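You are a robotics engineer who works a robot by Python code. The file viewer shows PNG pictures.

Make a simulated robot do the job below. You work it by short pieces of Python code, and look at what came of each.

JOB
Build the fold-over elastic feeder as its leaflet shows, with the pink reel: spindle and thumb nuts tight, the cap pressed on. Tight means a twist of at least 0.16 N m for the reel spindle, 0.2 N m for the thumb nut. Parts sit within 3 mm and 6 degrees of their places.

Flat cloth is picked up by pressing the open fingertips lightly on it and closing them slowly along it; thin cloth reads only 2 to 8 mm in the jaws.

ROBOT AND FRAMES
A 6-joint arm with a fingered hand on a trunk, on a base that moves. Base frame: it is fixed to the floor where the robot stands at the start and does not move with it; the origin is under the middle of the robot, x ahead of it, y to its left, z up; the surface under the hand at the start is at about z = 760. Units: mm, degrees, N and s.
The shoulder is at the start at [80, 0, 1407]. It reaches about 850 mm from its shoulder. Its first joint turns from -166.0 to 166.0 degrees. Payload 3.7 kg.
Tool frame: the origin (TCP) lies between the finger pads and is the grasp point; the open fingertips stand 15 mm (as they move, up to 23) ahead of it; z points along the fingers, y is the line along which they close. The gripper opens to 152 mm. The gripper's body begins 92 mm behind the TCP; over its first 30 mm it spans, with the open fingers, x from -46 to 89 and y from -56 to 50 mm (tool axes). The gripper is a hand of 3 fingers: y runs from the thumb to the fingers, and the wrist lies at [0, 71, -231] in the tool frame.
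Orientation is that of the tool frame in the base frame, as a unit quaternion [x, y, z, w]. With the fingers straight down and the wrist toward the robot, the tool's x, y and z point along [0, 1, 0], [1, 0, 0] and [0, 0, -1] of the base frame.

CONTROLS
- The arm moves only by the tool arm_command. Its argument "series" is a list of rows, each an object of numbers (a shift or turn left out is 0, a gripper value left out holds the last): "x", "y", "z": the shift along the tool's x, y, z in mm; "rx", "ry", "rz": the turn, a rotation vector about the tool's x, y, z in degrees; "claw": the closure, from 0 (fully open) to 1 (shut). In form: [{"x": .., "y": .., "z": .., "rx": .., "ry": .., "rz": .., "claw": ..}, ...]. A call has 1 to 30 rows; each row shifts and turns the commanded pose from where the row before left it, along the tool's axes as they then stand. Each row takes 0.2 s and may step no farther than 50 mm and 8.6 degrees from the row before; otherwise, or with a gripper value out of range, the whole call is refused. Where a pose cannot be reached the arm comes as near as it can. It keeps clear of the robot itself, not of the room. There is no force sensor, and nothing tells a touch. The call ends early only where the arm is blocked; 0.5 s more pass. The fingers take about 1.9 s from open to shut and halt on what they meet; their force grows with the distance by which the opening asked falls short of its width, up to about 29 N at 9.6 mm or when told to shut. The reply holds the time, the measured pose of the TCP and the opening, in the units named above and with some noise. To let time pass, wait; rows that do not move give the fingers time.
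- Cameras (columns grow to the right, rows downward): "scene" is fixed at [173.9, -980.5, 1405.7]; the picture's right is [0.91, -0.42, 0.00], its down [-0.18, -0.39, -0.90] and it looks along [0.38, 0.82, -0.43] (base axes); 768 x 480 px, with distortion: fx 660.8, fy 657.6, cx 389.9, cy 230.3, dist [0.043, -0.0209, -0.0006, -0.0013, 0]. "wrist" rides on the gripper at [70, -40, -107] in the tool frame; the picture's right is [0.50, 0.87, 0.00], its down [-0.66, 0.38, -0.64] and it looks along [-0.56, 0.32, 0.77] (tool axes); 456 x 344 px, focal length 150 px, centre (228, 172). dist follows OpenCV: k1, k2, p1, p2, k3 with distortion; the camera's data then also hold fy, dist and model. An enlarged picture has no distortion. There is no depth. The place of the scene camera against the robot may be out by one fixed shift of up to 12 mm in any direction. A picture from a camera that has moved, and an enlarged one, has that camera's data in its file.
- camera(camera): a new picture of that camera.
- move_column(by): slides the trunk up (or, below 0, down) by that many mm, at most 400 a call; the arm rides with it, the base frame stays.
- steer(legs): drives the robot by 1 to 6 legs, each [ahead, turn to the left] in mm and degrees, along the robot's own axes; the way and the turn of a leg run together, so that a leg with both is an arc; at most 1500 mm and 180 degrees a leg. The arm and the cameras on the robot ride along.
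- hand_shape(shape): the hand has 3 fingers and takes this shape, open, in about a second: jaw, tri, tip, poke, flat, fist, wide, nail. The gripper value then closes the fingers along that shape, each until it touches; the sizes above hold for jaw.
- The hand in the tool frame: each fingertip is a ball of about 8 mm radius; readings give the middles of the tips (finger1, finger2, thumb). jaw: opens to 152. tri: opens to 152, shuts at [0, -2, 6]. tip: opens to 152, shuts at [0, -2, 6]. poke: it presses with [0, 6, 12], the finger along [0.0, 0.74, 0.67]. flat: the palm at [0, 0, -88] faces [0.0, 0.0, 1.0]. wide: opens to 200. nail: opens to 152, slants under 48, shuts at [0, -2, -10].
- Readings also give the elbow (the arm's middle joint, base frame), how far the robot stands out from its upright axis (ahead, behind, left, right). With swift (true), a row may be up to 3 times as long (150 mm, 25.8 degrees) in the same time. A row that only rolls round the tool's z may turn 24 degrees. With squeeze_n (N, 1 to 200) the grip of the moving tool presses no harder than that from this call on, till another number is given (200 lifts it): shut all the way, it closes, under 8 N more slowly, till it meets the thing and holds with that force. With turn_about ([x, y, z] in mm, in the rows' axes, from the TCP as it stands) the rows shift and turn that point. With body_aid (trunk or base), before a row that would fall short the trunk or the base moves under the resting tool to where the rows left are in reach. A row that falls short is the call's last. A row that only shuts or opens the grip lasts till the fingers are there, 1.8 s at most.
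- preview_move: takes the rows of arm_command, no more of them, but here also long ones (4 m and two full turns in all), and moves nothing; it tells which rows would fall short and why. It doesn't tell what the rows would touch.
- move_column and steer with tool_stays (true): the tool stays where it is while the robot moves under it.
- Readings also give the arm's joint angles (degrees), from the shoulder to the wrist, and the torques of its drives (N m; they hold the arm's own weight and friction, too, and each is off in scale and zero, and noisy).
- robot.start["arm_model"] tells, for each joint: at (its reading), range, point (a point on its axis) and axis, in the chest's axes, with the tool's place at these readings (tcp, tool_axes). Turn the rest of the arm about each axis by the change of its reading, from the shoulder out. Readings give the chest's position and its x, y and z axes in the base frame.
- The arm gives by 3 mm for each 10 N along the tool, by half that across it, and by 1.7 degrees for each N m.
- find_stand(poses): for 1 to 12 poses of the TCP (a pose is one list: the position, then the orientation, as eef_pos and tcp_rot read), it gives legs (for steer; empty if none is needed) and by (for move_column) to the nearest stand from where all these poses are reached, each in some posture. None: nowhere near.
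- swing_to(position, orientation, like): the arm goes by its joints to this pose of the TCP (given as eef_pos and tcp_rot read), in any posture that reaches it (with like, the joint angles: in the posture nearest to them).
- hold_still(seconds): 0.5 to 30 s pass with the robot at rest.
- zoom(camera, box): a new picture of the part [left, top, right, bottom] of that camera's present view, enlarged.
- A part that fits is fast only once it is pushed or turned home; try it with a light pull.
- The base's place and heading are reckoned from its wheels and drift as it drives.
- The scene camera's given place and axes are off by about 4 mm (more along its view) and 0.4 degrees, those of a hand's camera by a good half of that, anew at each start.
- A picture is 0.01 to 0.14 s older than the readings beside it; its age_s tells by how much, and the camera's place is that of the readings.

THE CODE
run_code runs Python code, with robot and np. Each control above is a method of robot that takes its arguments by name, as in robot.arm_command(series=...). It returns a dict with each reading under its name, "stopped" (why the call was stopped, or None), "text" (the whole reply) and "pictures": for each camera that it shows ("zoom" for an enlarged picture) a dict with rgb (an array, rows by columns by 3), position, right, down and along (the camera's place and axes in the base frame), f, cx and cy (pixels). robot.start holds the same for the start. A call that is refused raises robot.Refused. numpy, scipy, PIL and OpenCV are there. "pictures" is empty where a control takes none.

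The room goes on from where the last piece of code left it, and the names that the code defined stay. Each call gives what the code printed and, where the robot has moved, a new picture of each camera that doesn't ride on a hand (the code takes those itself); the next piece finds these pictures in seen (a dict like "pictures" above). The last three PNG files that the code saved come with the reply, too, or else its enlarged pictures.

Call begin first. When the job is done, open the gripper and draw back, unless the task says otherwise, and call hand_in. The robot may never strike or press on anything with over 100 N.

Request:
begin()

```text
The code runs in /workdir/runs/start0.
time_s: 0.0
eef_pos: [495.0, 338.0, 1055.9]
tcp_rot: [0.707, 0.707, 0.001, 0.0]
opening: 152.0
shape: jaw
fingertips: [[72.8, 42.3, 6.8], [-72.5, 42.0, 6.1], [0.8, -84.4, 5.7]]
joint angles: [-34.8, 77.6, 0.0, 2.3, 23.4, -112.7, 37.5]
joint torques: [-1.23, 18.02, 0.83, 2.64, 0.38, -0.38, -0.09]
elbow: [359.0, 195.3, 1367.5]
trunk travel left (down, up): [-767.0, 73.0]
robot x, y, heading: [1.6, -1.8, 0.1]
stands out: [628.0, 268.0, 433.0, 304.0]
chest position: [0.4, 0.0, 1405.9]
chest axes: [[1.0, 0.0, 0.0], [0.0, 1.0, -0.0001], [0.0, 0.0001, 1.0]]
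at 0 s; pictures: scene
```

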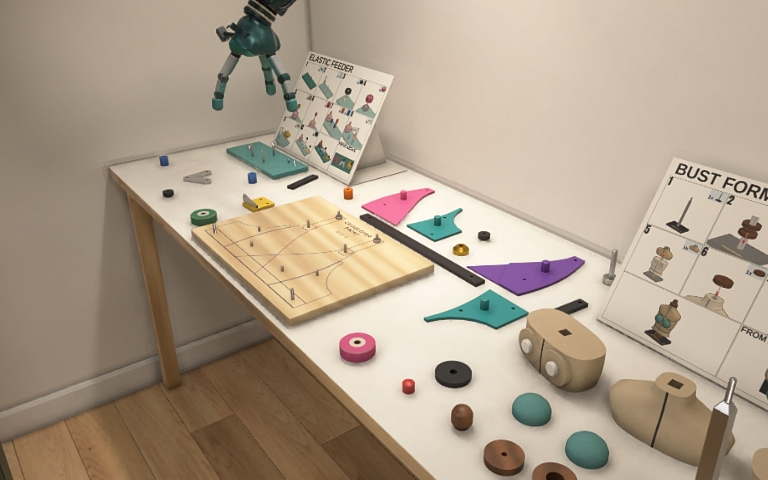

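```python
from PIL import Image
import json
print({k:v for k,v in robot.start.items() if k not in('pictures','text')})
r=robot.zoom(camera='scene',box=[260,40,420,200]); Image.fromarray(r['pictures']['zoom']['rgb']).save('a.png')
print(r['pictures']['zoom']['rgb'].shape)
r=robot.zoom(camera='scene',box=[140,120,380,250]); Image.fromarray(r['pictures']['zoom']['rgb']).save('b.png')
r=robot.camera(camera='wrist'); Image.fromarray(r['pictures']['wrist']['rgb']).save('c.png')
print({k:v for k,v in r['pictures']['wrist'].items() if k!='rgb'})
```

```text
{'stopped': None, 'time_s': 0.0, 'eef_pos': [495.0, 338.0, 1055.9], 'tcp_rot': [0.707, 0.707, 0.001, 0.0], 'opening': 152.0, 'shape': 'jaw', 'fingertips': [[72.8, 42.3, 6.8], [-72.5, 42.0, 6.1], [0.8, -84.4, 5.7]], 'joint angles': [-34.8, 77.6, 0.0, 2.3, 23.4, -112.7, 37.5], 'joint torques': [-1.23, 18.02, 0.83, 2.64, 0.38, -0.38, -0.09], 'elbow': [359.0, 195.3, 1367.5], 'trunk travel left (down, up)': [-767.0, 73.0], 'robot x, y, heading': [1.6, -1.8, 0.1], 'stands out': [628.0, 268.0, 433.0, 304.0], 'chest position': [0.4, 0.0, 1405.9], 'chest axes': [[1.0, 0.0, 0.0], [0.0, 1.0, -0.0001], [0.0, 0.0001, 1.0]], 'arm_model': {'at': [-34.77, 77.57, 0.0, 2.29, 23.4, -112.68, 37.48], 'range': [[-164.0, 164.0], [-66.0, 124.0], [0.0, 0.0], [2.0, 147.0], [-164.0, 164.0], [-115.0, 55.0], [-172.0, 172.0]], 'point': [[79.9, -0.2, 98.3], [79.9, -0.2, 0.1], [162.1, 56.9, -22.0], [359.9, 194.2, -39.2], [422.6, 237.7, -88.4], [566.5, 337.6, -119.7], [521.4, 337.6, -173.3]], 'axis': [[0.0, 0.0001, -1.0], [0.5703, -0.8214, -0.0001], [0.0, 0.0, 0.0], [0.5703, -0.8214, -0.0001], [0.8086, 0.5614, -0.176], [0.466, -0.7937, -0.3911], [-0.6432, -0.0003, -0.7657]], 'slides': [False, False, False, False, False, False, False], 'tcp': [495.6, 337.6,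 -350.3], 'tool_axes': [[-0.0001, 1.0, -0.0003], [1.0, 0.0001, -0.0006], [-0.0006, -0.0003, -1.0]]}}
(480, 768, 3)
{'position': array([ 455.5,  408. , 1161.6]), 'right': array([ 8.658e-01,  5.005e-01, -3.000e-04]), 'down': array([ 0.3833, -0.6624,  0.6437]), 'along': array([ 0.322 , -0.5574, -0.7653]), 'f': 150.4, 'cx': 228.0, 'cy': 172.0, 'age_s': 0.082}
at 0 s; pictures: a.png, b.png, c.png
```

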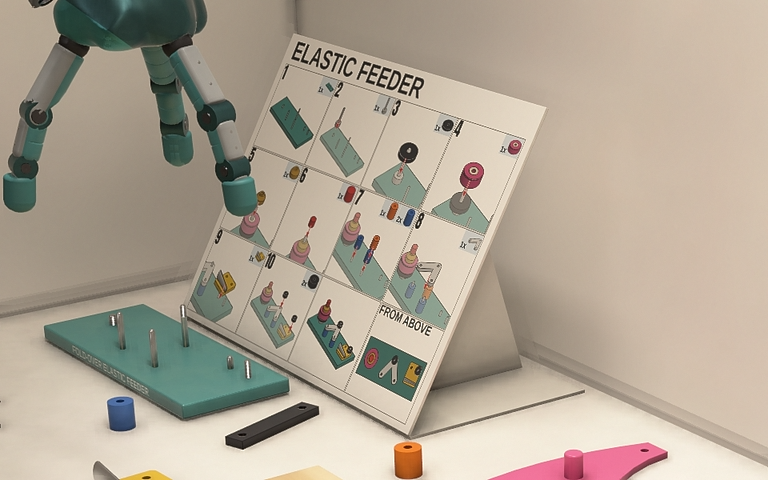

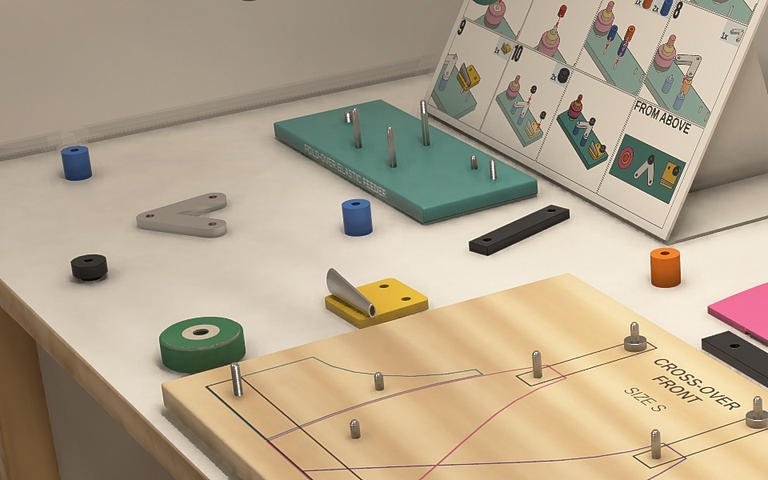

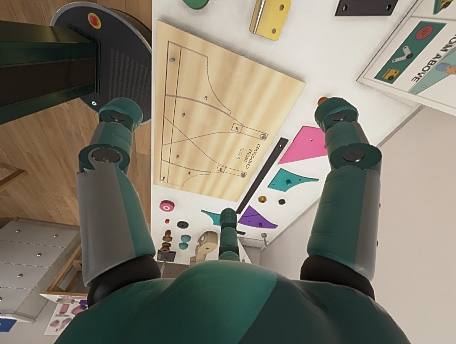

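```python
def zs(box,name,cam='scene'):
    r=robot.zoom(camera=cam,box=box); p=r['pictures']['zoom']; Image.fromarray(p['rgb']).save(name); return p
zs([295,60,395,122],'a.png')
zs([280,95,380,157],'b.png')
zs([268,120,368,182],'c.png')
```

```text
at 0 s; pictures: a.png, b.png, c.png
```

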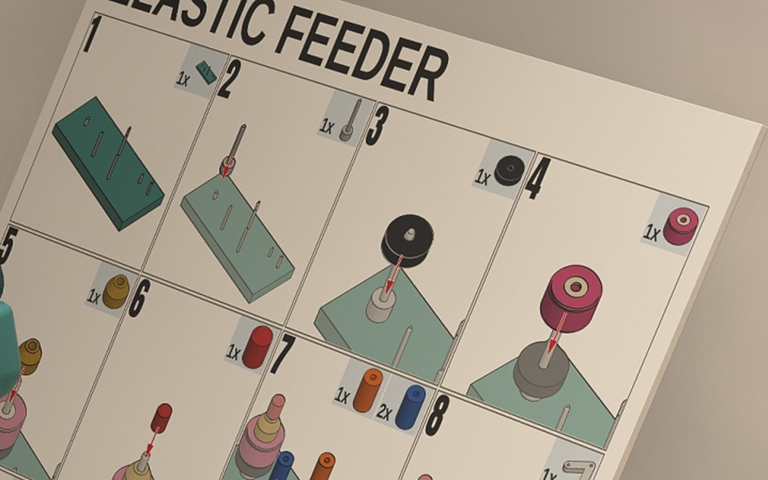

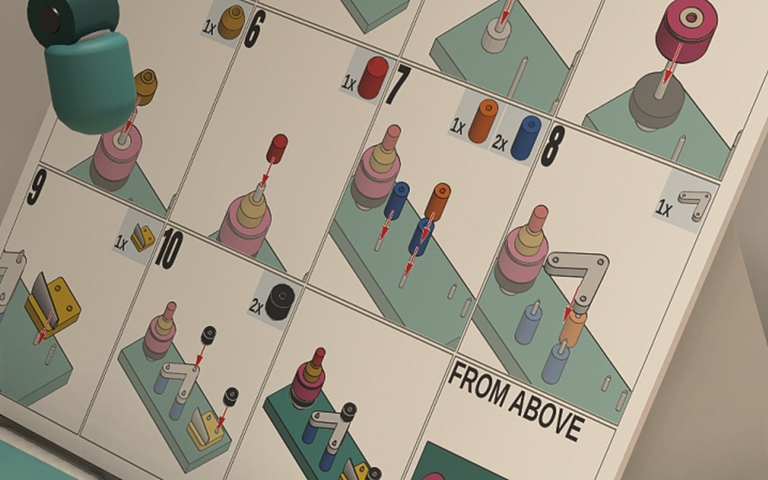

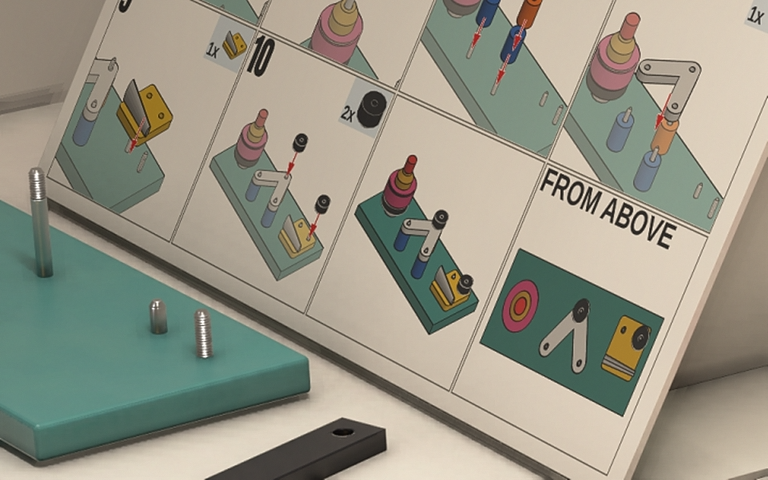

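```python
zs([420,190,660,340],'a.png')
zs([320,300,560,450],'b.png')
zs([520,300,768,480],'c.png')
```

```text
at 0 s; pictures: a.png, b.png, c.png
```

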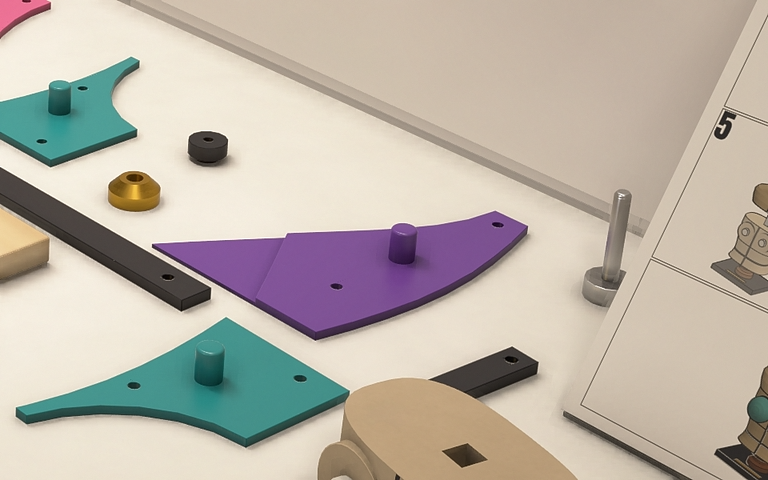

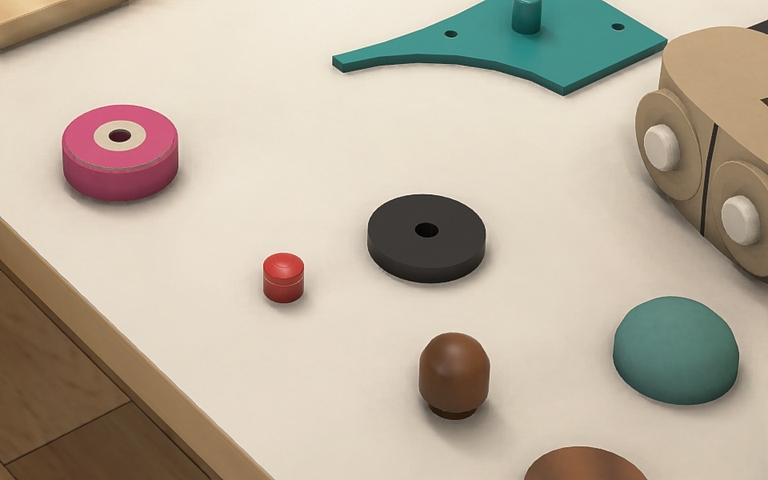

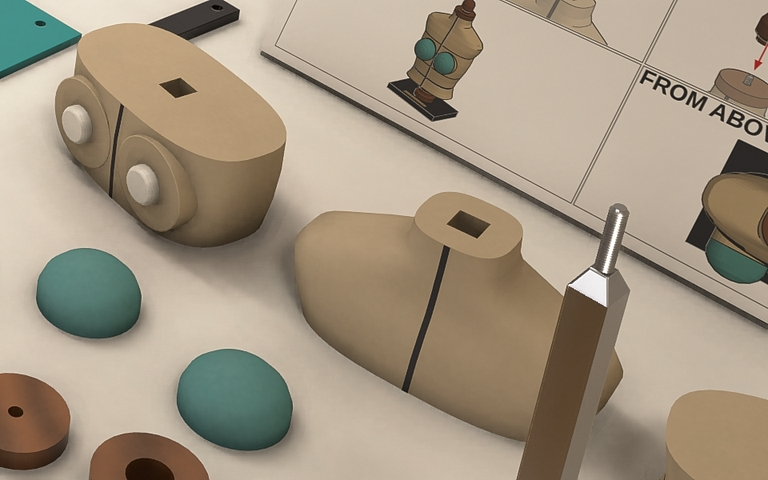

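```python
import cv2
from scipy.spatial.transform import Rotation as Rot
np.set_printoptions(precision=2,suppress=True,linewidth=160)
S0=robot.start['pictures']['scene']
print({k:v for k,v in S0.items() if k!='rgb'})
def ray(p,u,v):
    if 'dist' in p and p['dist'] is not None:
        K=np.array([[p['f'],0,p['cx']],[0,p.get('fy',p['f']),p['cy']],[0,0,1.]])
        x,y=cv2.undistortPoints(np.array([[[u,v]]],float),K,np.array(p['dist'],float))[0,0]
    else:
        x=(u-p['cx'])/p['f']; y=(v-p['cy'])/p.get('fy',p['f'])
    d=np.array(p['along'])+x*np.array(p['right'])+y*np.array(p['down'])
    return np.array(p['position'],float),d/np.linalg.norm(d)
def onz(p,u,v,z):
    o,d=ray(p,u,v); return o+d*(z-o[2])/d[2]
def proj(p,X):
    X=np.atleast_2d(np.array(X,float))-np.array(p['position'])
    c=np.stack([X@np.array(p['right']),X@np.array(p['down']),X@np.array(p['along'])],1)
    x=c[:,0]/c[:,2]; y=c[:,1]/c[:,2]
    if 'dist' in p and p['dist'] is not None:
        k1,k2,p1,p2,k3=p['dist']; r2=x*x+y*y; k=1+k1*r2+k2*r2*r2+k3*r2**3
        x,y=x*k+2*p1*x*y+p2*(r2+2*x*x), y*k+p1*(r2+2*y*y)+2*p2*x*y
    return np.stack([p['cx']+p['f']*x,p['cy']+p.get('fy',p['f'])*y],1)
for n,(u,v) in dict(blue1=(164,164),blue2=(252,181),orange=(348,197),nut1=(168,195),nut2=(484,239),brass=(461,252),spindle=(609,283),pink=(357,353),disc=(453,377),cap=(408,390),V=(198,179),folder=(258,207),green=(204,220),b1=(227,154),b2=(274,180),b3=(308,173),b4=(258,146),leafL=(272,148),leafR=(347,185),tabA=(108,165),tabB=(435,480),tabC=(310,130),bustL=(598,319),shortbar=(303,183)).items():
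    print(n,onz(S0,u,v,760))
```

```text
{'position': array([ 173.9, -980.5, 1405.7]), 'right': array([ 0.91, -0.42,  0.  ]), 'down': array([-0.18, -0.39, -0.9 ]), 'along': array([ 0.38,  0.82, -0.43]), 'f': 660.8, 'cx': 389.9, 'cy': 230.3, 'fy': 657.6, 'dist': array([ 0.04, -0.02, -0.  , -0.  ,  0.  ]), 'model': 'radial', 'age_s': 0.098}
blue1 [334.9  905.95 760.  ]
blue2 [528.07 673.08 760.  ]
orange [720.29 463.66 760.  ]
nut1 [311.95 663.92 760.  ]
nut2 [904.37 115.67 760.  ]
brass [827.12  82.83 760.  ]
spindle [1020.72 -148.77  760.  ]
pink [ 493.4 -156.2  760. ]
disc [ 604.57 -275.08  760.  ]
cap [ 528.05 -273.88  760.  ]
V [400.6  746.93 760.  ]
folder [498.34 495.52 760.  ]
green [365.48 472.78 760.  ]
b1 [515.35 920.42 760.  ]
b2 [583.3  656.13 760.  ]
b3 [682.85 669.37 760.  ]
b4 [617.74 956.76 760.  ]
leafL [651.5  920.48 760.  ]
leafR [747.87 541.27 760.  ]
tabA [191.78 960.79 760.  ]
tabB [ 482.58 -444.09  760.  ]
tabC [ 815.97 1050.63  760.  ]
bustL [ 916.5  -239.54  760.  ]
shortbar [647.05 603.04 760.  ]
at 0 s; pictures: none, as the robot has not moved
```

```python
np.set_printoptions(precision=3,suppress=True,linewidth=160)
print({k:v for k,v in S0.items() if k!='rgb'})
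print('leg',onz(S0,172,388,0), 'wall',onz(S0,0,443,0),onz(S0,160,392,0))
p=zs([0,0,228,172],'a.png','wrist'); print({k:v for k,v in p.items() if k!='rgb'},p['rgb'].shape)
p2=zs([0,100,256,480],'b.png')
AM=robot.start['arm_model']
def fk(q):
    R=np.eye(3); t=np.zeros(3); pts=[]
    for i in range(7):
        a=np.array(AM['axis'][i]); P=np.array(AM['point'][i])
        pts.append(R@P+t)
        if np.linalg.norm(a)<.5: continue
        Ri=Rot.from_rotvec(a/np.linalg.norm(a)*np.radians(q[i]-AM['at'][i])).as_matrix()
        t=t+R@(P-Ri@P); R=R@Ri
    return R@np.array(AM['tcp'])+t, R@np.array(AM['tool_axes']).T, pts
print(fk([0,0,0,0,0,0,0]))
print(fk([0,90,0,90,0,0,0]))
```

```text
{'position': array([ 173.9, -980.5, 1405.7]), 'right': array([ 0.909, -0.417,  0.   ]), 'down': array([-0.18 , -0.393, -0.901]), 'along': array([ 0.376,  0.819, -0.433]), 'f': 660.8, 'cx': 389.9, 'cy': 230.3, 'fy': 657.6, 'dist': array([ 0.043, -0.021, -0.001, -0.001,  0.   ]), 'model': 'radial', 'age_s': 0.098}
leg [251.143 891.321   0.   ] wall [-233.922  847.119    0.   ] [213.342 887.036   0.   ]
{'position': array([ 455.5,  408. , 1161.6]), 'right': array([ 0.866,  0.5  , -0.   ]), 'down': array([ 0.383, -0.662,  0.644]), 'along': array([ 0.322, -0.557, -0.765]), 'f': 300.8, 'cx': 456.0, 'cy': 344.0, 'age_s': 0.082} (344, 456, 3)
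(array([ 173.964,   -0.017, -825.136]), array([[-0.   ,  0.766,  0.643],
       [ 1.   , -0.   ,  0.   ],
       [ 0.   ,  0.643, -0.766]]), [array([79.9, -0.2, 98.3]), array([79.894, -0.198,  0.1  ]), array([  79.85 ,   -0.165, -102.397]), array([ 114.867,   -0.164, -341.24 ]), array([  79.866,   -0.188, -425.02 ]), array([  79.886,   -0.17 , -602.972]), array([  79.859,   -0.106, -673.021])])
(array([362.137,  -0.168, 518.969]), array([[-0.   , -0.766, -0.643],
       [ 1.   ,  0.   , -0.   ],
       [ 0.   , -0.643,  0.766]]), [array([79.9, -0.2, 98.3]), array([79.894, -0.198,  0.1  ]), array([182.392,  -0.173,   0.055]), array([421.234,  -0.196,  35.073]), array([456.235,  -0.236, 118.853]), array([456.215,  -0.26 , 296.805]), array([456.242,  -0.213, 366.854])])
at 0 s; pictures: a.png, b.png
```

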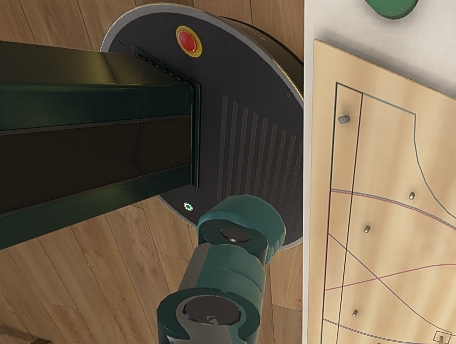

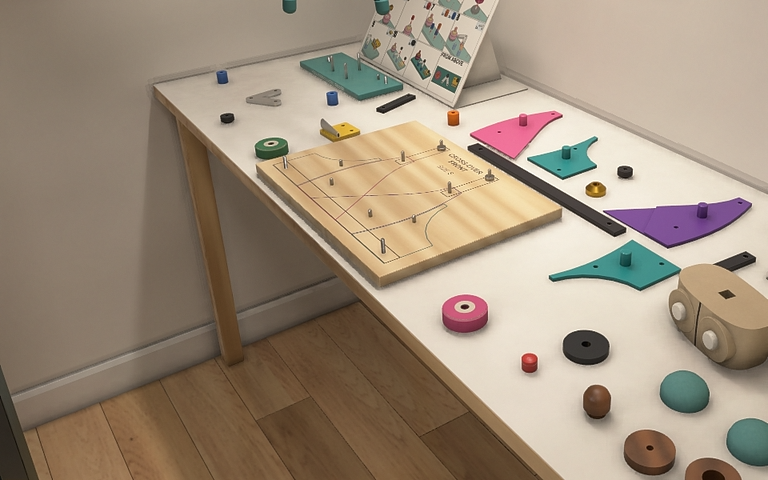

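```python
for z in (150,250,300):
    print(z,[onz(p,u,v,z)[:2] for u,v in [(193,88),(190,183),(135,50),(190,5),(100,50),(305,240),(200,228),(290,60)]])
print('table edge',onz(p,305,5,760),onz(p,302,340,760))
def state():
    return robot.hold_still(seconds=0.5)
def pose_of(r):
    return np.array(r['eef_pos'],float), Rot.from_quat(r['tcp_rot'])
def Rdown(yaw):
    # yaw: direction (deg, from base x) of the tool's y axis (thumb->fingers)
    c,s=np.cos(np.radians(yaw)),np.sin(np.radians(yaw))
    y=np.array([c,s,0]); z=np.array([0,0,-1.]); x=np.cross(y,z)
    return Rot.from_matrix(np.stack([x,y,z],1))
print(Rdown(0).as_quat())
from scipy.optimize import least_squares
LO=np.array([r_[0] for r_ in AM['range']]);HI=np.array([r_[1] for r_ in AM['range']])
IDX=[0,1,3,4,5,6]
def ik(P,R,q0):
    def f(x):
        q=np.zeros(7);q[IDX]=x
        p_,R_,_=fk(q)
        return np.r_[p_-P,Rot.from_matrix(R_@R.as_matrix().T).as_rotvec()*200]
    s=least_squares(f,np.array(q0,float)[IDX],method='lm')
    q=np.zeros(7);q[IDX]=s.x
    return q,np.linalg.norm(s.fun)
for d,h in [(300,-620),(350,-620),(400,-620),(450,-620),(500,-600),(350,-700),(400,-680)]:
    out=[]
    for sg in (1,-1):
        q,e=ik(np.array([80+d,0,h]),Rdown(0),[0,70,0,60,0,-50,0]) 
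        q,e=ik(np.array([80+d,0,h]),Rdown(0),q)
        q00=q.copy()
        for yaw in range(0,sg*400,sg*10):
            q,e=ik(np.array([80+d,0,h]),Rdown(yaw),q)
            if e>1 or (q<LO-1e-6).any() or (q>HI+1e-6).any(): break
        out.append((yaw,q.round(0),round(e)))
    print(d,h,q00.round(0),out)
```

```text
150 [array([-131.035,   75.702]), array([-136.007, -180.464]), array([-253.119,   85.765]), array([-138.784,  235.965]), array([-326.238,   43.499]), array([ 204.418, -185.65 ]), array([-106.233, -318.704]), array([ 74.04 , 254.587])]
250 [array([-73.054, 108.551]), array([ -77.535, -122.292]), array([-183.07 ,  117.619]), array([-80.037, 252.971]), array([-248.96 ,   79.531]), array([ 229.239, -126.965]), array([ -50.704, -246.867]), array([111.749, 269.753])]
300 [array([-44.063, 124.976]), array([-48.298, -93.207]), array([-148.045,  133.546]), array([-50.663, 261.474]), array([-210.322,   97.547]), array([241.649, -97.623]), array([ -22.94 , -210.948]), array([130.603, 277.335])]
table edge [308.771 391.262 760.   ] [389.912  -9.756 760.   ]
[0.707 0.707 0.    0.   ]
300 -620 [  -0.   14.    0.   69.    0. -123.    0.] [(0, array([  -0.,   14.,    0.,   69.,    0., -123.,    0.]), 0), (0, array([  -0.,   14.,    0.,   69.,    0., -123.,    0.]), 0)]
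350 -620 [  -0.   25.    0.   52.   -0. -117.    0.] [(0, array([  -0.,   25.,    0.,   52.,   -0., -117.,    0.]), 0), (0, array([  -0.,   25.,    0.,   52.,   -0., -117.,    0.]), 0)]
400 -620 [ -0.  44.   0.  13.  -0. -97.   0.] [(0, array([ -0.,  44.,   0.,  13.,  -0., -97.,   0.]), 3), (0, array([ -0.,  44.,   0.,  13.,  -0., -97.,   0.]), 3)]
450 -620 [ -0.  46.   0.  13.  -0. -94.   0.] [(0, array([ -0.,  46.,   0.,  13.,  -0., -94.,   0.]), 29), (0, array([ -0.,  46.,   0.,  13.,  -0., -94.,   0.]), 29)]
500 -600 [ -0.  50.   0.  13.  -0. -93.   0.] [(0, array([ -0.,  50.,   0.,  13.,  -0., -93.,   0.]), 48), (0, array([ -0.,  50.,   0.,  13.,  -0., -93.,   0.]), 48)]
350 -700 [ -0.  35.   0.  13.  -0. -85.   0.] [(0, array([ -0.,  35.,   0.,  13.,  -0., -85.,   0.]), 16), (0, array([ -0.,  35.,   0.,  13.,  -0., -85.,   0.]), 16)]
400 -680 [ -0.  39.   0.  13.  -0. -87.   0.] [(0, array([ -0.,  39.,   0.,  13.,  -0., -87.,   0.]), 30), (0, array([ -0.,  39.,   0.,  13.,  -0., -87.,   0.]), 30)]
at 0 s; pictures: none, as the robot has not moved
```

```python
import time
def ikall(P,R):
    # analytic-ish: multiple seeds
    sols=[]
    az=-np.degrees(np.arctan2(P[1],P[0]-80))
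    for q0 in ([az,30,0,50,0,-100,0],[az,30,0,50,90,-60,-90],[az,30,0,50,-90,-60,90],[az,30,0,50,120,40,0],[az,30,0,50,-120,40,0],[az,30,0,50,0,-30,150],[az,30,0,50,0,-30,-150]):
        q,e=ik(P,R,q0); q=(q+180)%360-180
        if e<0.5 and (q>=LO-1e-6).all() and (q<=HI+1e-6).all() and not any(np.abs(q-s).max()<2 for s in sols): sols.append(q)
    return sols
t0=time.time()
for h in (-400,-500,-600,-680):
  for d in (200,300,400,480):
    s=''
    for yaw in range(-180,180,20):
        s+=str(len(ikall(np.array([80+d,0,h]),Rdown(yaw))))
    print(h,d,s)
print(time.time()-t0)
```

```text
-400 200 000000000000000000
-400 300 011000000000000011
-400 400 011100000000000111
-400 480 011110000000001111
-500 200 011110000000001111
-500 300 011110000000001111
-500 400 011111000000011111
-500 480 011111110001111111
-600 200 021111000000011112
-600 300 011111100000111111
-600 400 021111111111111112
-600 480 021110000000001112
-680 200 022111111111111112
-680 300 022111111111111122
-680 400 022110000000001122
-680 480 000000000000000000
52.41295886039734
at 0 s; pictures: none, as the robot has not moved
```

```python
def Rx(a): return Rot.from_rotvec(np.radians(a)*np.array([1,0,0.])).as_matrix()
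def Ry(a): return Rot.from_rotvec(np.radians(a)*np.array([0,1,0.])).as_matrix()
def Rz(a): return Rot.from_rotvec(np.radians(a)*np.array([0,0,1.])).as_matrix()
RT0=np.array([[0,.766,.643],[1,0,0],[0,.643,-.766]]); RT0=Rot.from_matrix(RT0).as_matrix()
WT=np.array([0,70.8,-230.7])
L1=np.hypot(35,341.3);L2=np.hypot(35,261.7);A1=np.degrees(np.arctan2(35,341.3));A2=np.degrees(np.arctan2(35,261.7))
def aik(P,R,lim=True,back=True):
    # P,R in chest frame
    Rm=R.as_matrix(); W=P+Rm@WT-np.array([80,0,0.])
    D=np.linalg.norm(W); out=[]
    c=(D*D-L1*L1-L2*L2)/(2*L1*L2)
    if abs(c)>1: return out
    for b in (np.degrees(np.arccos(c)),-np.degrees(np.arccos(c))):
      q4=b+A1+A2
      for flip in ((0,1) if back else (0,)):
        az=np.degrees(np.arctan2(W[1],W[0])); r=np.hypot(W[0],W[1])
        if flip: az+=180; r=-r
        q1=(-az+180)%360-180
        th=np.degrees(np.arctan2(r,-W[2]))
        q2=th-np.degrees(np.arctan2(L2*np.sin(np.radians(b)),L1+L2*np.cos(np.radians(b))))-A1
        R3=Rz(-q1)@Ry(-(q2+q4))
        M=R3.T@Rm@RT0.T
        a,bb,cc=Rot.from_matrix(M).as_euler('ZYZ',degrees=True)
        for (a_,b_,c_) in ((a,bb,cc),(a+180,-bb,cc+180)):
            q=np.array([q1,q2,0,q4,-a_,-b_,-c_]); q=(q+180)%360-180
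            if not lim or ((q>=LO-1e-6).all() and (q<=HI+1e-6).all()): out.append(q)
    return out
r=robot.start
print(aik(np.array(r['eef_pos'])-np.array(r['chest position']),Rot.from_quat(r['tcp_rot'])))
for yaw in range(-180,181,20):
    print(yaw,[q.round(0)[IDX].astype(int).tolist() for q in aik(np.array([80+380,0,-620.]),Rdown(yaw),back=False) if q[3]>13.5])
rs=[state() for i in range(5)]
for r in rs: print(r['eef_pos'],r['tcp_rot'],r['opening'],r['joint angles'],r['joint torques'],r['robot x, y, heading'],r['chest position'])
print(rs[0]['text'])
```

```text
[]
-180 []
-160 [[4, 3, 83, 20, -51, 148], [4, 3, 83, -160, 51, -32]]
-140 [[8, 6, 80, 33, -61, 122]]
-120 [[10, 10, 75, 39, -73, 102]]
-100 [[11, 14, 68, 40, -85, 85]]
-80 [[10, 19, 61, 37, -95, 68]]
-60 [[8, 24, 53, 31, -103, 51]]
-40 [[6, 29, 45, 22, -107, 34]]
-20 [[3, 32, 39, 11, -109, 17]]
0 [[0, 34, 36, 0, -110, 0]]
20 [[-3, 32, 39, -11, -109, -17]]
40 [[-6, 29, 45, -22, -107, -34]]
60 [[-8, 24, 53, -31, -103, -51]]
80 [[-10, 19, 61, -37, -95, -68]]
100 [[-11, 14, 68, -40, -85, -85]]
120 [[-10, 10, 75, -39, -73, -102]]
140 [[-8, 6, 80, -33, -61, -122]]
160 [[-4, 3, 83, -20, -51, -148], [-4, 3, 83, 160, 51, 32]]
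180 []
[495.0, 338.1, 1056.0] [0.707, 0.707, 0.001, 0.0] 152.0 [-34.8, 77.6, 0.0, 2.3, 23.4, -112.7, 37.5] [-1.33, 18.06, 0.69, 2.58, 0.36, -0.37, -0.06] [1.6, -1.8, 0.1] [0.4, 0.0, 1405.9]
[495.0, 338.0, 1055.9] [0.707, 0.707, 0.001, 0.0] 152.0 [-34.8, 77.6, 0.0, 2.3, 23.4, -112.7, 37.5] [-1.23, 17.87, 0.82, 2.61, 0.35, -0.38, -0.08] [1.6, -1.8, 0.1] [0.4, 0.0, 1405.9]
[495.0, 338.0, 1055.9] [0.707, 0.707, 0.001, 0.0] 152.0 [-34.8, 77.6, 0.0, 2.3, 23.4, -112.7, 37.5] [-1.26, 18.03, 0.87, 2.59, 0.36, -0.39, -0.07] [1.6, -1.8, 0.1] [0.4, 0.0, 1405.9]
[495.0, 338.0, 1055.9] [0.707, 0.707, 0.001, 0.0] 152.0 [-34.8, 77.6, 0.0, 2.3, 23.4, -112.7, 37.5] [-1.27, 18.04, 0.75, 2.57, 0.35, -0.39, -0.09] [1.6, -1.8, 0.1] [0.4, 0.0, 1405.9]
[495.0, 338.0, 1055.9] [0.707, 0.707, 0.001, 0.0] 152.0 [-34.8, 77.6, 0.0, 2.3, 23.4, -112.7, 37.5] [-1.31, 17.96, 0.76, 2.47, 0.35, -0.38, -0.07] [1.6, -1.8, 0.1] [0.4, 0.0, 1405.9]
time_s: 0.5
eef_pos: [495.0, 338.1, 1056.0]
tcp_rot: [0.707, 0.707, 0.001, 0.0]
opening: 152.0
shape: jaw
fingertips: [[72.8, 42.3, 6.8], [-72.5, 42.0, 6.1], [0.8, -84.4, 5.7]]
joint angles: [-34.8, 77.6, 0.0, 2.3, 23.4, -112.7, 37.5]
joint torques: [-1.33, 18.06, 0.69, 2.58, 0.36, -0.37, -0.06]
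elbow: [359.0, 195.3, 1367.5]
trunk travel left (down, up): [-767.0, 73.0]
robot x, y, heading: [1.6, -1.8, 0.1]
stands out: [628.0, 268.0, 434.0, 304.0]
chest position: [0.4, 0.0, 1405.9]
chest axes: [[1.0, 0.0, -0.0001], [0.0, 1.0, -0.0001], [0.0001, 0.0001, 1.0]]
at 3 s; pictures: scene
```

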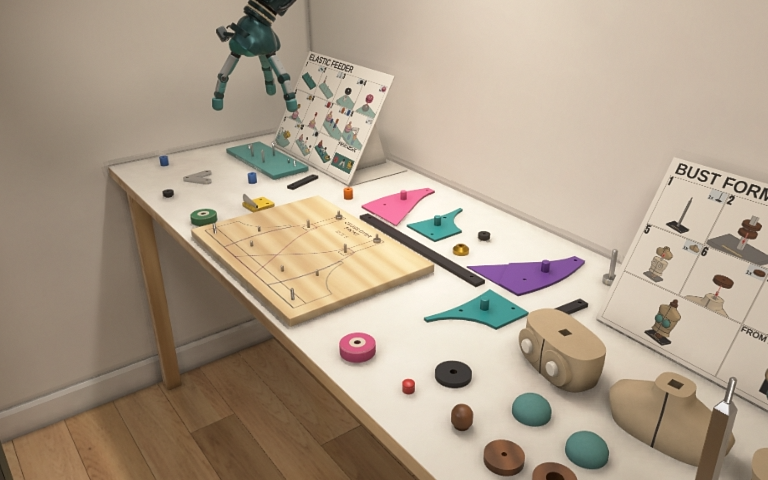

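```python
from scipy.spatial.transform import Slerp
LAST={'r':rs[-1]}
def upd(r):
    if 'eef_pos' in r: LAST['r']=r
    if r.get('stopped'): print('STOPPED:',r['stopped'])
    return r
def cur(): return pose_of(LAST['r'])
def yaw_of(R):
    y=R.as_matrix()[:,1]; return np.degrees(np.arctan2(y[1],y[0]))
def show(r=None,tips=False):
    r=r or LAST['r']; P,R=pose_of(r); z=R.as_matrix()[:,2]
    print('t',r['time_s'],'P',P,'yaw %.1f'%yaw_of(R),'zax',z,'open',r['opening'],'q',[r['joint angles'][i] for i in IDX],'base',r['robot x, y, heading'],'chz',r['chest position'][2])
    if tips: print('   tips',r['fingertips'],'tq',r['joint torques'])
def mkrows(P0,R0,P1,R1,step=40,rstep=8,n=None):
    dv=(R0.inv()*R1).as_rotvec(); ang=np.degrees(np.linalg.norm(dv))
    n=n or max(1,int(np.ceil(max(np.linalg.norm(P1-P0)/step,ang/rstep))))
    rows=[]
    for i in range(n):
        Ri=R0*Rot.from_rotvec(dv*i/n)
        d=Ri.inv().apply((P1-P0)/n); a=np.degrees(dv)/n
        rows.append(dict(x=float(d[0]),y=float(d[1]),z=float(d[2]),rx=float(a[0]),ry=float(a[1]),rz=float(a[2])))
    return rows
def run_rows(rows,**kw):
    for i in range(0,len(rows),30):
        r=upd(robot.arm_command(series=rows[i:i+30],**kw))
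        if r.get('stopped'): break
    return r
def chest():
    r=LAST['r']; return np.array(r['chest position'],float),np.array(r['chest axes'],float).T
def tochest(P,R):
    c,A=chest(); return A.T@(np.array(P,float)-c),Rot.from_matrix(A.T@R.as_matrix())
def fromchest(P,R):
    c,A=chest(); return A@np.array(P,float)+c,Rot.from_matrix(A@R.as_matrix())
def sols(P,R): return [q for q in aik(*tochest(P,R),back=False) if q[3]>13.5]
r=upd(robot.move_column(by=60)); show()
P,R=fromchest([400,150,-440],Rdown(140)); print(P,sols(P,R))
q=sols(P,R)[0]
r=upd(robot.swing_to(position=P.tolist(),orientation=R.as_quat().tolist(),like=q.tolist())); show(); print(r['text'])
```

```text
t 3.9 P [ 496.6  338.9 1115.5] yaw -0.0 zax [-0.001 -0.001 -1.   ] open 152.0 q [-34.8, 77.9, 2.0, 23.4, -112.7, 37.5] base [1.6, -1.8, 0.1] chz 1464.5
[ 400.612  149.568 1024.375] [array([ -36.34 ,   10.21 ,    0.   ,  114.535,  -41.111, -108.165, -122.825])]
t 7.6 P [ 399.7  150.7 1024.5] yaw 140.1 zax [-0.001 -0.003 -1.   ] open 152.0 q [-36.2, 10.0, 114.1, -40.9, -107.7, -122.5] base [1.6, -1.8, 0.1] chz 1467.1
time_s: 7.6
eef_pos: [399.7, 150.7, 1024.5]
tcp_rot: [-0.423, 0.906, -0.001, -0.001]
opening: 152.0
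shape: jaw
fingertips: [[72.8, 42.3, 6.8], [-72.5, 42.0, 6.1], [0.8, -84.4, 5.7]]
joint angles: [-36.2, 10.0, 0.0, 114.1, -40.9, -107.7, -122.5]
joint torques: [-1.47, 7.74, 0.79, 2.73, -0.43, 0.19, -0.1]
elbow: [152.7, 55.5, 1136.2]
trunk travel left (down, up): [-827.0, 13.0]
robot x, y, heading: [1.6, -1.8, 0.1]
stands out: [478.0, 268.0, 304.0, 304.0]
chest position: [-0.1, 0.5, 1467.1]
chest axes: [[1.0, 0.0, 0.0], [0.0, 1.0, 0.0], [0.0, 0.0, 1.0]]
at 8 s; pictures: scene
```

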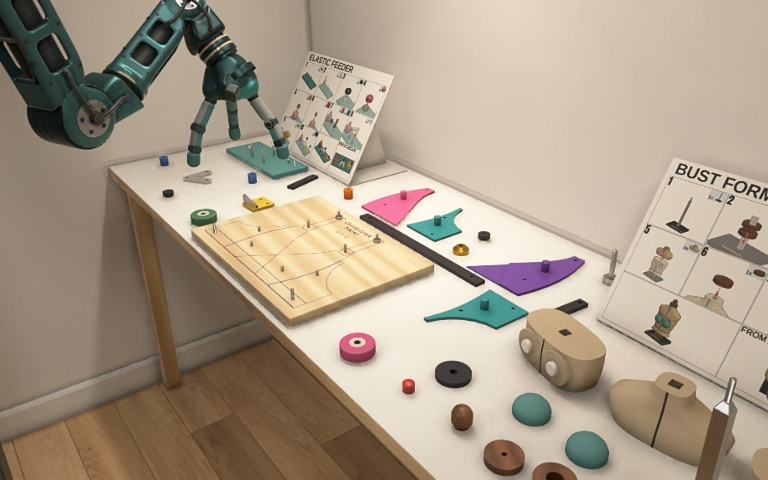

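```python
def claw(c,n=1,**kw):
    return upd(robot.arm_command(series=[dict(claw=float(c))]*n,**kw))
TAB={}
for sh in ('tri','tip','nail','jaw'):
    upd(robot.hand_shape(shape=sh)); TAB[sh]=[]
    print(sh)
    for c in (0,.3,.5,.6,.7,.8,.85,.9,.95,1):
        r=claw(c); TAB[sh].append((c,r['opening'],np.array(r['fingertips'])))
        print('  ',c,r['opening'],r['fingertips'])
        if c==.8: 
            Image.fromarray(robot.camera(camera='wrist')['pictures']['wrist']['rgb']).save(f'w_{sh}.png')
            zs([150,10,330,180],f's_{sh}.png')
def tile(names,out,cols=2):
    ims=[Image.open(n) if isinstance(n,str) else Image.fromarray(n) for n in names]; w=max(i.width for i in ims);h=max(i.height for i in ims)
    T=Image.new('RGB',(w*cols,h*((len(ims)+cols-1)//cols)))
    for k,i in enumerate(ims): T.paste(i,((k%cols)*w,(k//cols)*h))
    T.save(out)
tile([f'w_{s}.png' for s in TAB],'a.png'); tile([f's_{s}.png' for s in TAB],'b.png')
```

```text
tri
   0 152.0 [[72.8, 42.3, 6.8], [-72.5, 42.0, 6.1], [0.8, -84.4, 5.7]]
   0.3 98.5 [[46.7, 27.0, 6.8], [-47.4, 27.2, 6.8], [0.2, -58.8, 6.3]]
   0.5 74.4 [[39.1, 22.6, 6.4], [-39.1, 23.3, 5.6], [0.3, -46.0, 6.0]]
   0.6 59.5 [[32.5, 19.0, 5.7], [-33.2, 19.5, 6.0], [0.1, -37.8, 6.4]]
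   0.7 46.5 [[27.9, 16.5, 6.2], [-28.0, 16.2, 6.4], [-0.3, -30.9, 5.6]]
   0.8 31.6 [[19.9, 11.0, 5.7], [-19.2, 11.8, 5.7], [0.5, -23.9, 6.5]]
   0.85 23.4 [[16.0, 9.5, 4.9], [-15.7, 9.0, 4.5], [0.3, -18.9, 5.3]]
   0.9 14.4 [[13.4, 7.6, 5.8], [-13.3, 7.2, 6.5], [-0.1, -14.9, 6.2]]
   0.95 9.8 [[7.6, 4.4, 4.1], [-7.8, 4.7, 4.5], [-0.3, -9.8, 5.1]]
   1 0.0 [[6.3, 3.0, 5.9], [-6.5, 2.8, 5.4], [0.3, -6.1, 5.5]]
tip
   0 151.8 [[73.0, 42.0, 6.4], [-72.9, 42.2, 5.8], [-0.1, -84.7, 6.4]]
   0.3 106.8 [[53.2, 31.0, 6.6], [-52.3, 31.2, 6.9], [0.2, -61.2, 6.2]]
   0.5 74.4 [[40.4, 22.3, 6.7], [-39.7, 23.3, 5.8], [1.0, -46.5, 6.4]]
   0.6 58.7 [[33.0, 18.7, 6.2], [-32.0, 19.3, 5.5], [-0.2, -37.3, 6.1]]
   0.7 42.4 [[24.2, 14.5, 6.6], [-23.8, 15.5, 6.3], [-0.2, -30.1, 5.8]]
   0.8 29.6 [[19.2, 11.1, 5.0], [-17.4, 10.4, 4.7], [0.2, -22.6, 6.3]]
   0.85 22.6 [[12.4, 7.9, 4.1], [-12.8, 7.2, 4.6], [-0.2, -17.1, 4.9]]
   0.9 15.0 [[8.0, 4.8, 3.2], [-7.5, 4.6, 2.8], [0.4, -11.3, 3.0]]
   0.95 7.2 [[7.0, 3.9, 5.1], [-7.7, 4.0, 4.4], [0.4, -10.5, 4.9]]
   1 0.0 [[5.7, 2.6, 6.0], [-6.3, 3.9, 6.2], [1.0, -6.5, 6.4]]
nail
   0 151.5 [[72.6, 42.2, 6.8], [-72.5, 42.2, 5.9], [-0.2, -84.2, 6.3]]
   0.3 107.0 [[52.2, 29.1, 6.6], [-52.7, 31.2, 6.7], [0.0, -62.2, 6.6]]
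   0.5 75.3 [[39.0, 23.1, 5.5], [-39.3, 23.2, 6.0], [0.3, -46.0, 6.1]]
   0.6 60.9 [[30.9, 18.4, -0.8], [-30.8, 18.4, -1.1], [0.2, -37.3, -0.4]]
   0.7 43.3 [[24.8, 14.9, -11.0], [-24.8, 14.6, -11.1], [-0.2, -31.2, -10.2]]
   0.8 28.3 [[18.8, 10.2, -10.9], [-18.9, 11.4, -9.8], [-0.6, -23.6, -9.7]]
   0.85 21.3 [[15.0, 7.7, -12.2], [-15.5, 7.5, -11.5], [0.1, -17.8, -11.0]]
   0.9 14.4 [[12.7, 8.1, -9.9], [-12.6, 8.2, -10.1], [0.2, -15.0, -10.4]]
   0.95 6.4 [[9.0, 5.0, -10.4], [-8.3, 4.8, -11.2], [-0.3, -11.0, -10.6]]
   1 0.0 [[6.1, 2.4, -9.8], [-5.7, 2.3, -10.1], [0.1, -5.6, -10.9]]
jaw
   0 151.0 [[73.3, 42.1, 5.9], [-73.4, 41.7, 5.8], [0.0, -85.3, 5.7]]
   0.3 105.9 [[53.5, 30.9, 5.7], [-53.2, 31.1, 5.6], [-0.2, -62.1, 6.3]]
   0.5 76.7 [[40.2, 23.1, 5.9], [-39.6, 22.3, 6.0], [-0.3, -46.5, 5.6]]
   0.6 59.6 [[33.0, 19.1, 5.5], [-32.9, 18.7, 5.9], [-0.1, -37.4, 6.6]]
   0.7 45.1 [[27.2, 15.4, 5.9], [-27.0, 14.2, 5.3], [0.6, -29.9, 6.2]]
   0.8 28.7 [[20.2, 12.1, 7.3], [-19.9, 12.6, 6.8], [0.1, -22.9, 5.8]]
   0.85 22.4 [[12.0, 7.4, 4.3], [-13.2, 7.6, 3.4], [0.2, -16.5, 5.0]]
   0.9 15.3 [[9.9, 5.9, 3.7], [-9.6, 5.7, 4.5], [0.1, -12.7, 5.3]]
   0.95 9.2 [[9.5, 5.1, 5.2], [-9.1, 4.5, 5.5], [-0.3, -11.6, 6.9]]
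   1 0.2 [[5.8, 2.4, 6.5], [-6.3, 3.5, 6.8], [-0.4, -5.8, 5.4]]
at 54 s; pictures: scene, s_jaw.png, a.png, b.png
```

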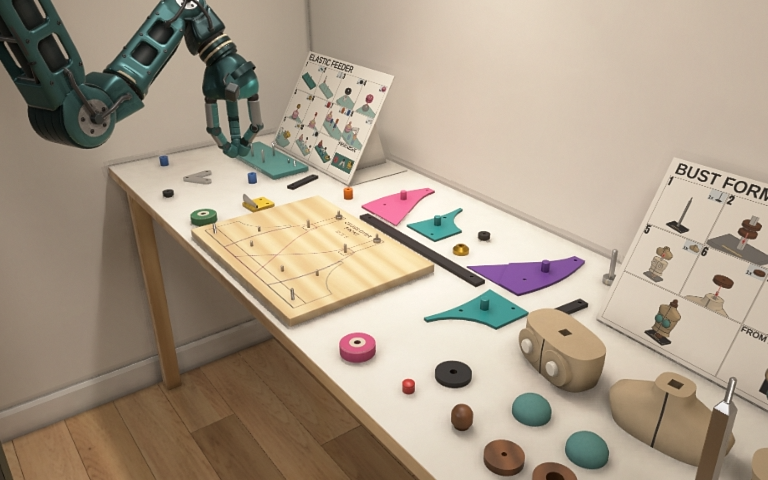

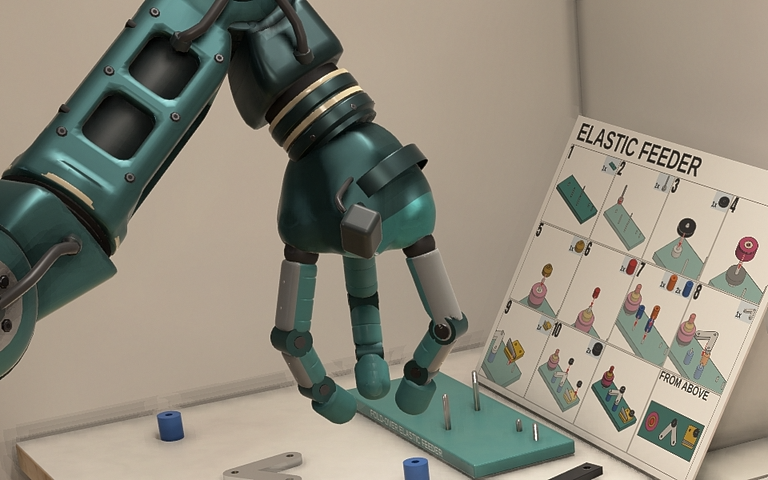

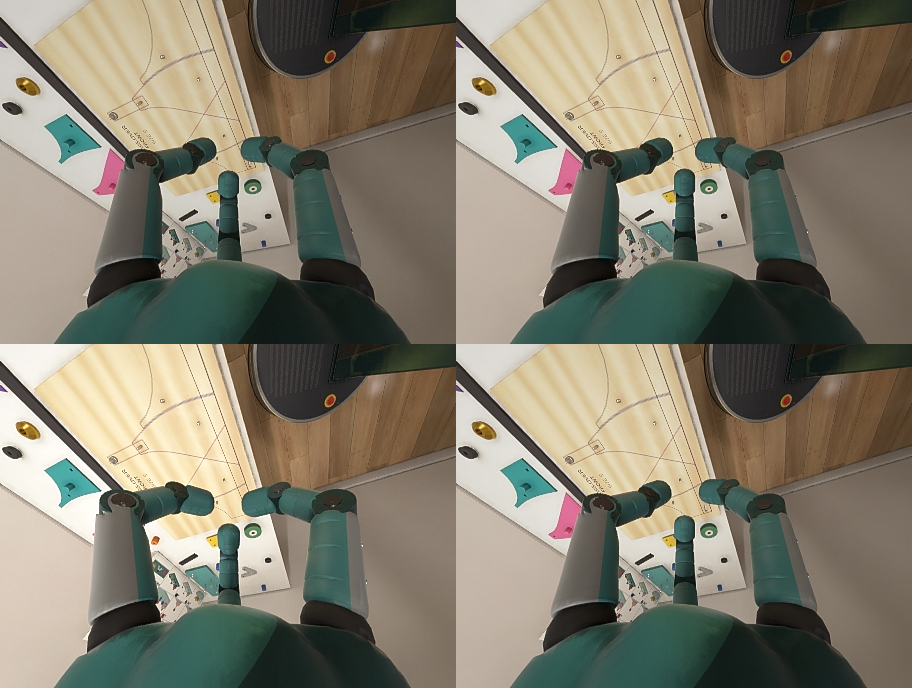

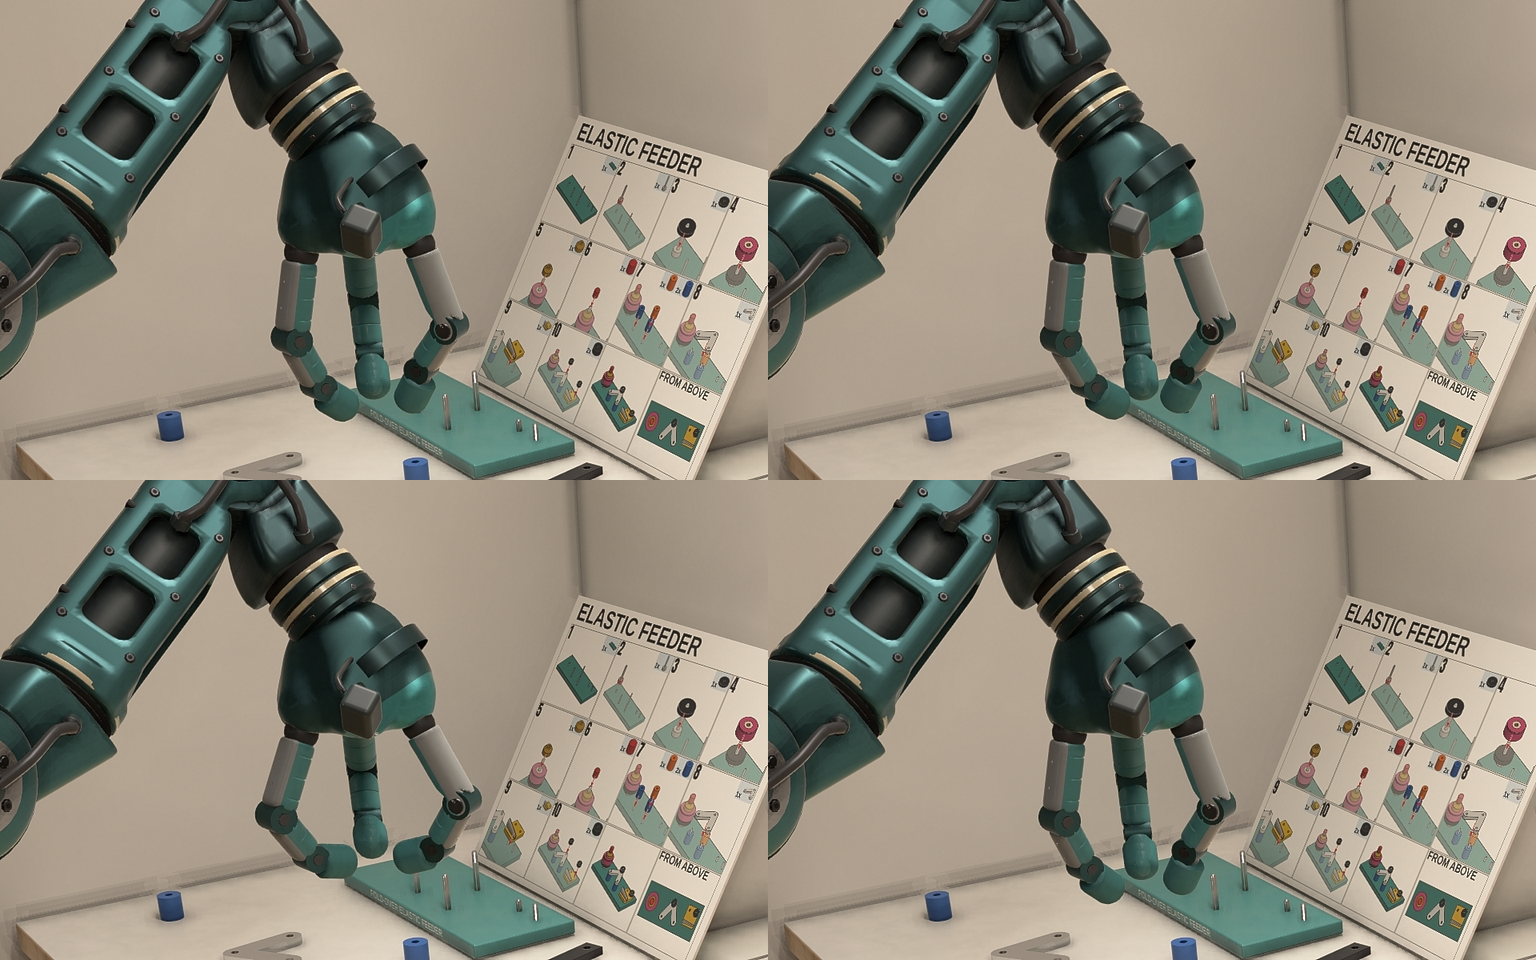

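```python
TH=11.43
def T2B(X,Y): 
    c,s=np.cos(np.radians(TH)),np.sin(np.radians(TH)); return np.array([c*X-s*Y,s*X+c*Y])
def B2T(P):
    c,s=np.cos(np.radians(TH)),np.sin(np.radians(TH)); return np.array([c*P[0]+s*P[1],-s*P[0]+c*P[1]]+list(P[2:]))
def arc_rows(P1,R1,step=40,rstep=8):
    # path around the shoulder (cylindrical), yaw interpolated relative to the azimuth, never through rel. yaw 180
    P0,R0=cur(); c,A=chest(); sh=c+A@np.array([80,0,0.]); hd=np.degrees(np.arctan2(A[1,0],A[0,0]))
    def cyl(P,R):
        d=P-sh; az=(np.degrees(np.arctan2(d[1],d[0]))-hd+180)%360-180
        ry=(yaw_of(R)-hd-az+180)%360-180
        tilt=(Rdown(yaw_of(R)).inv()*R).as_rotvec()
        return np.r_[np.hypot(d[0],d[1]),az,P[2],ry,tilt]
    a,b=cyl(P0,R0),cyl(np.array(P1,float),R1)
    L=np.sqrt((a[0]-b[0])**2+(a[2]-b[2])**2+(np.radians(a[1]-b[1])*max(a[0],b[0]))**2)
    ang=abs(b[1]+b[3]-a[1]-a[3])+np.degrees(np.linalg.norm(a[4:]-b[4:]))
    n=max(1,int(np.ceil(max(L/step,ang/rstep))))
    rows=[];Pp,Rp=P0,R0;bad=[]
    for i in range(1,n+1):
        v=a+(b-a)*i/n
        P=np.array([sh[0]+v[0]*np.cos(np.radians(v[1]+hd)),sh[1]+v[0]*np.sin(np.radians(v[1]+hd)),v[2]])
        R=Rdown(v[1]+v[3]+hd)*Rot.from_rotvec(v[4:])
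        if not sols(P,R): bad.append(i)
        rows+=mkrows(Pp,Rp,P,R,n=1);Pp,Rp=P,R
    return rows,bad
def arc_to(P1,R1,step=40,rstep=8,force=False,**kw):
    if not isinstance(R1,Rot): R1=Rdown(R1)
    rows,bad=arc_rows(P1,R1,step,rstep)
    if bad and not force: raise Exception(f'unreachable rows {bad} of {len(rows)}')
    return run_rows(rows,**kw)
def line_to(P1,R1=None,step=30,rstep=8,force=False,**kw):
    P0,R0=cur(); R1=R0 if R1 is None else (R1 if isinstance(R1,Rot) else Rdown(R1))
    if not sols(np.array(P1,float),R1) and not force: raise Exception('unreachable')
    return run_rows(mkrows(P0,R0,np.array(P1,float),R1,step,rstep),**kw)
def carry(z=1000,**kw):
    c,A=chest(); a=-60; d=330
    P,R=fromchest([80+d*np.cos(np.radians(a)),d*np.sin(np.radians(a)),z-c[2]],Rdown(a+130))
    return arc_to(P,R,**kw)
claw(0.5)
carry(); show()
def base_T():
    x,y,h=LAST['r']['robot x, y, heading']; t=B2T([x,y]); return np.array([t[0],t[1],h-TH])
print(base_T())
b=base_T(); tgt=np.array([180,440.]); d=tgt-b[:2]; a=np.degrees(np.arctan2(d[1],d[0]))
legs=[[0,a-b[2]],[float(np.linalg.norm(d)),0],[0,-a]]; print(legs)
r=upd(robot.steer(legs=legs)); show(); print(base_T(),r['stands out'])
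```

```text
t 58.8 P [ 244.7 -287.4  998.8] yaw 70.0 zax [ 0.001  0.004 -1.   ] open 75.7 q [49.5, 2.1, 118.2, -34.2, -96.8, -130.9] base [1.6, -1.8, 0.1] chz 1467.1
[  1.212  -2.081 -11.33 ]
[[0, np.float64(79.31039666284292)], [476.8660688329368, 0], [0, np.float64(-67.98039666284292)]]
t 68.1 P [389.6 246.  998.2] yaw 82.0 zax [-0.004  0.004 -1.   ] open 75.7 q [49.4, 2.1, 118.3, -34.3, -96.9, -131.0] base [92.1, 476.1, 12.2] chz 1468.5
[184.622 448.406   0.77 ] [326.0, 268.0, 304.0, 367.0]
at 68 s; pictures: scene
```

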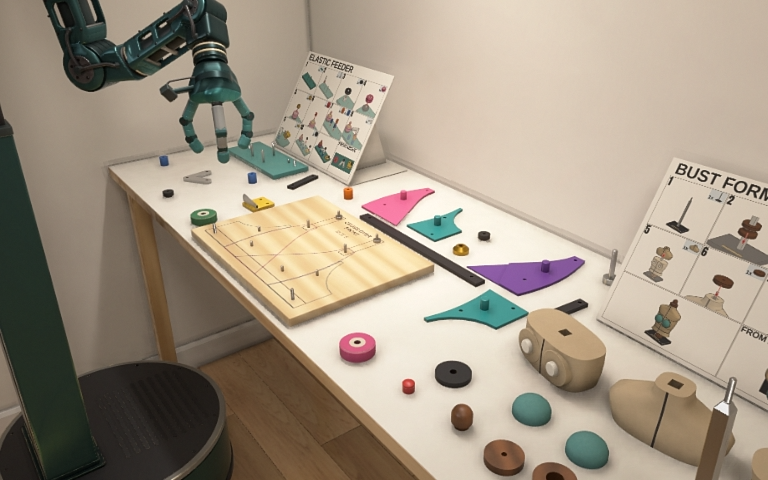

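```python
def pic(cam='wrist'):
    r=robot.camera(camera=cam); p=r['pictures'][cam]; p['pose']=(np.array(LAST['r']['eef_pos']),np.array(LAST['r']['tcp_rot'])); p['keys']=list(r.keys()); return p
def save(p,n,scale=1):
    im=Image.fromarray(p['rgb'] if isinstance(p,dict) else p)
    if scale!=1: im=im.resize((int(im.width*scale),int(im.height*scale)),Image.LANCZOS)
    im.save(n)
for z in (230,260,290): print(z,B2T(onz(S0,103,462,z)),B2T(onz(S0,52,478,z)),B2T(onz(S0,224,400,z)),B2T(onz(S0,150,361,z)))
P=np.r_[T2B(580,600),960]
arc_to(P,TH+15+125); show()
p=pic(); print(p['keys']); save(p,'a.png',2)
arc_to(P,TH+15+70); show()
p=pic(); save(p,'b.png',2)
```

```text
230 [126.741 357.226 230.   ] [ 20.955 375.596 230.   ] [443.188 395.531 230.   ] [341.003 682.746 230.   ]
260 [122.898 322.708 260.   ] [ 19.812 340.61  260.   ] [431.271 360.036 260.   ] [331.693 639.922 260.   ]
290 [119.055 288.191 290.   ] [ 18.668 305.623 290.   ] [419.353 324.541 290.   ] [322.383 597.098 290.   ]
t 71.4 P [449.7 700.8 960.2] yaw 151.4 zax [-0.003  0.001 -1.   ] open 75.7 q [-35.9, 5.8, 105.0, -39.1, -97.6, -113.5] base [92.1, 476.1, 12.3] chz 1468.5
['stopped', 'text', 'taken', 'pictures']
Traceback (most recent call last):
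  File "code12", line 12, in <module>
    arc_to(P,TH+15+70); show()
    ~~~~~~^^^^^^^^^^^^
  File "code11", line 30, in arc_to
    if bad and not force: raise Exception(f'unreachable rows {bad} of {len(rows)}')
                          ^^^^^^^^^^^^^^^^^^^^^^^^^^^^^^^^^^^^^^^^^^^^^^^^^^^^^^^^^
Exception: unreachable rows [4, 5, 6, 7] of 7
at 71 s; pictures: scene, a.png
```

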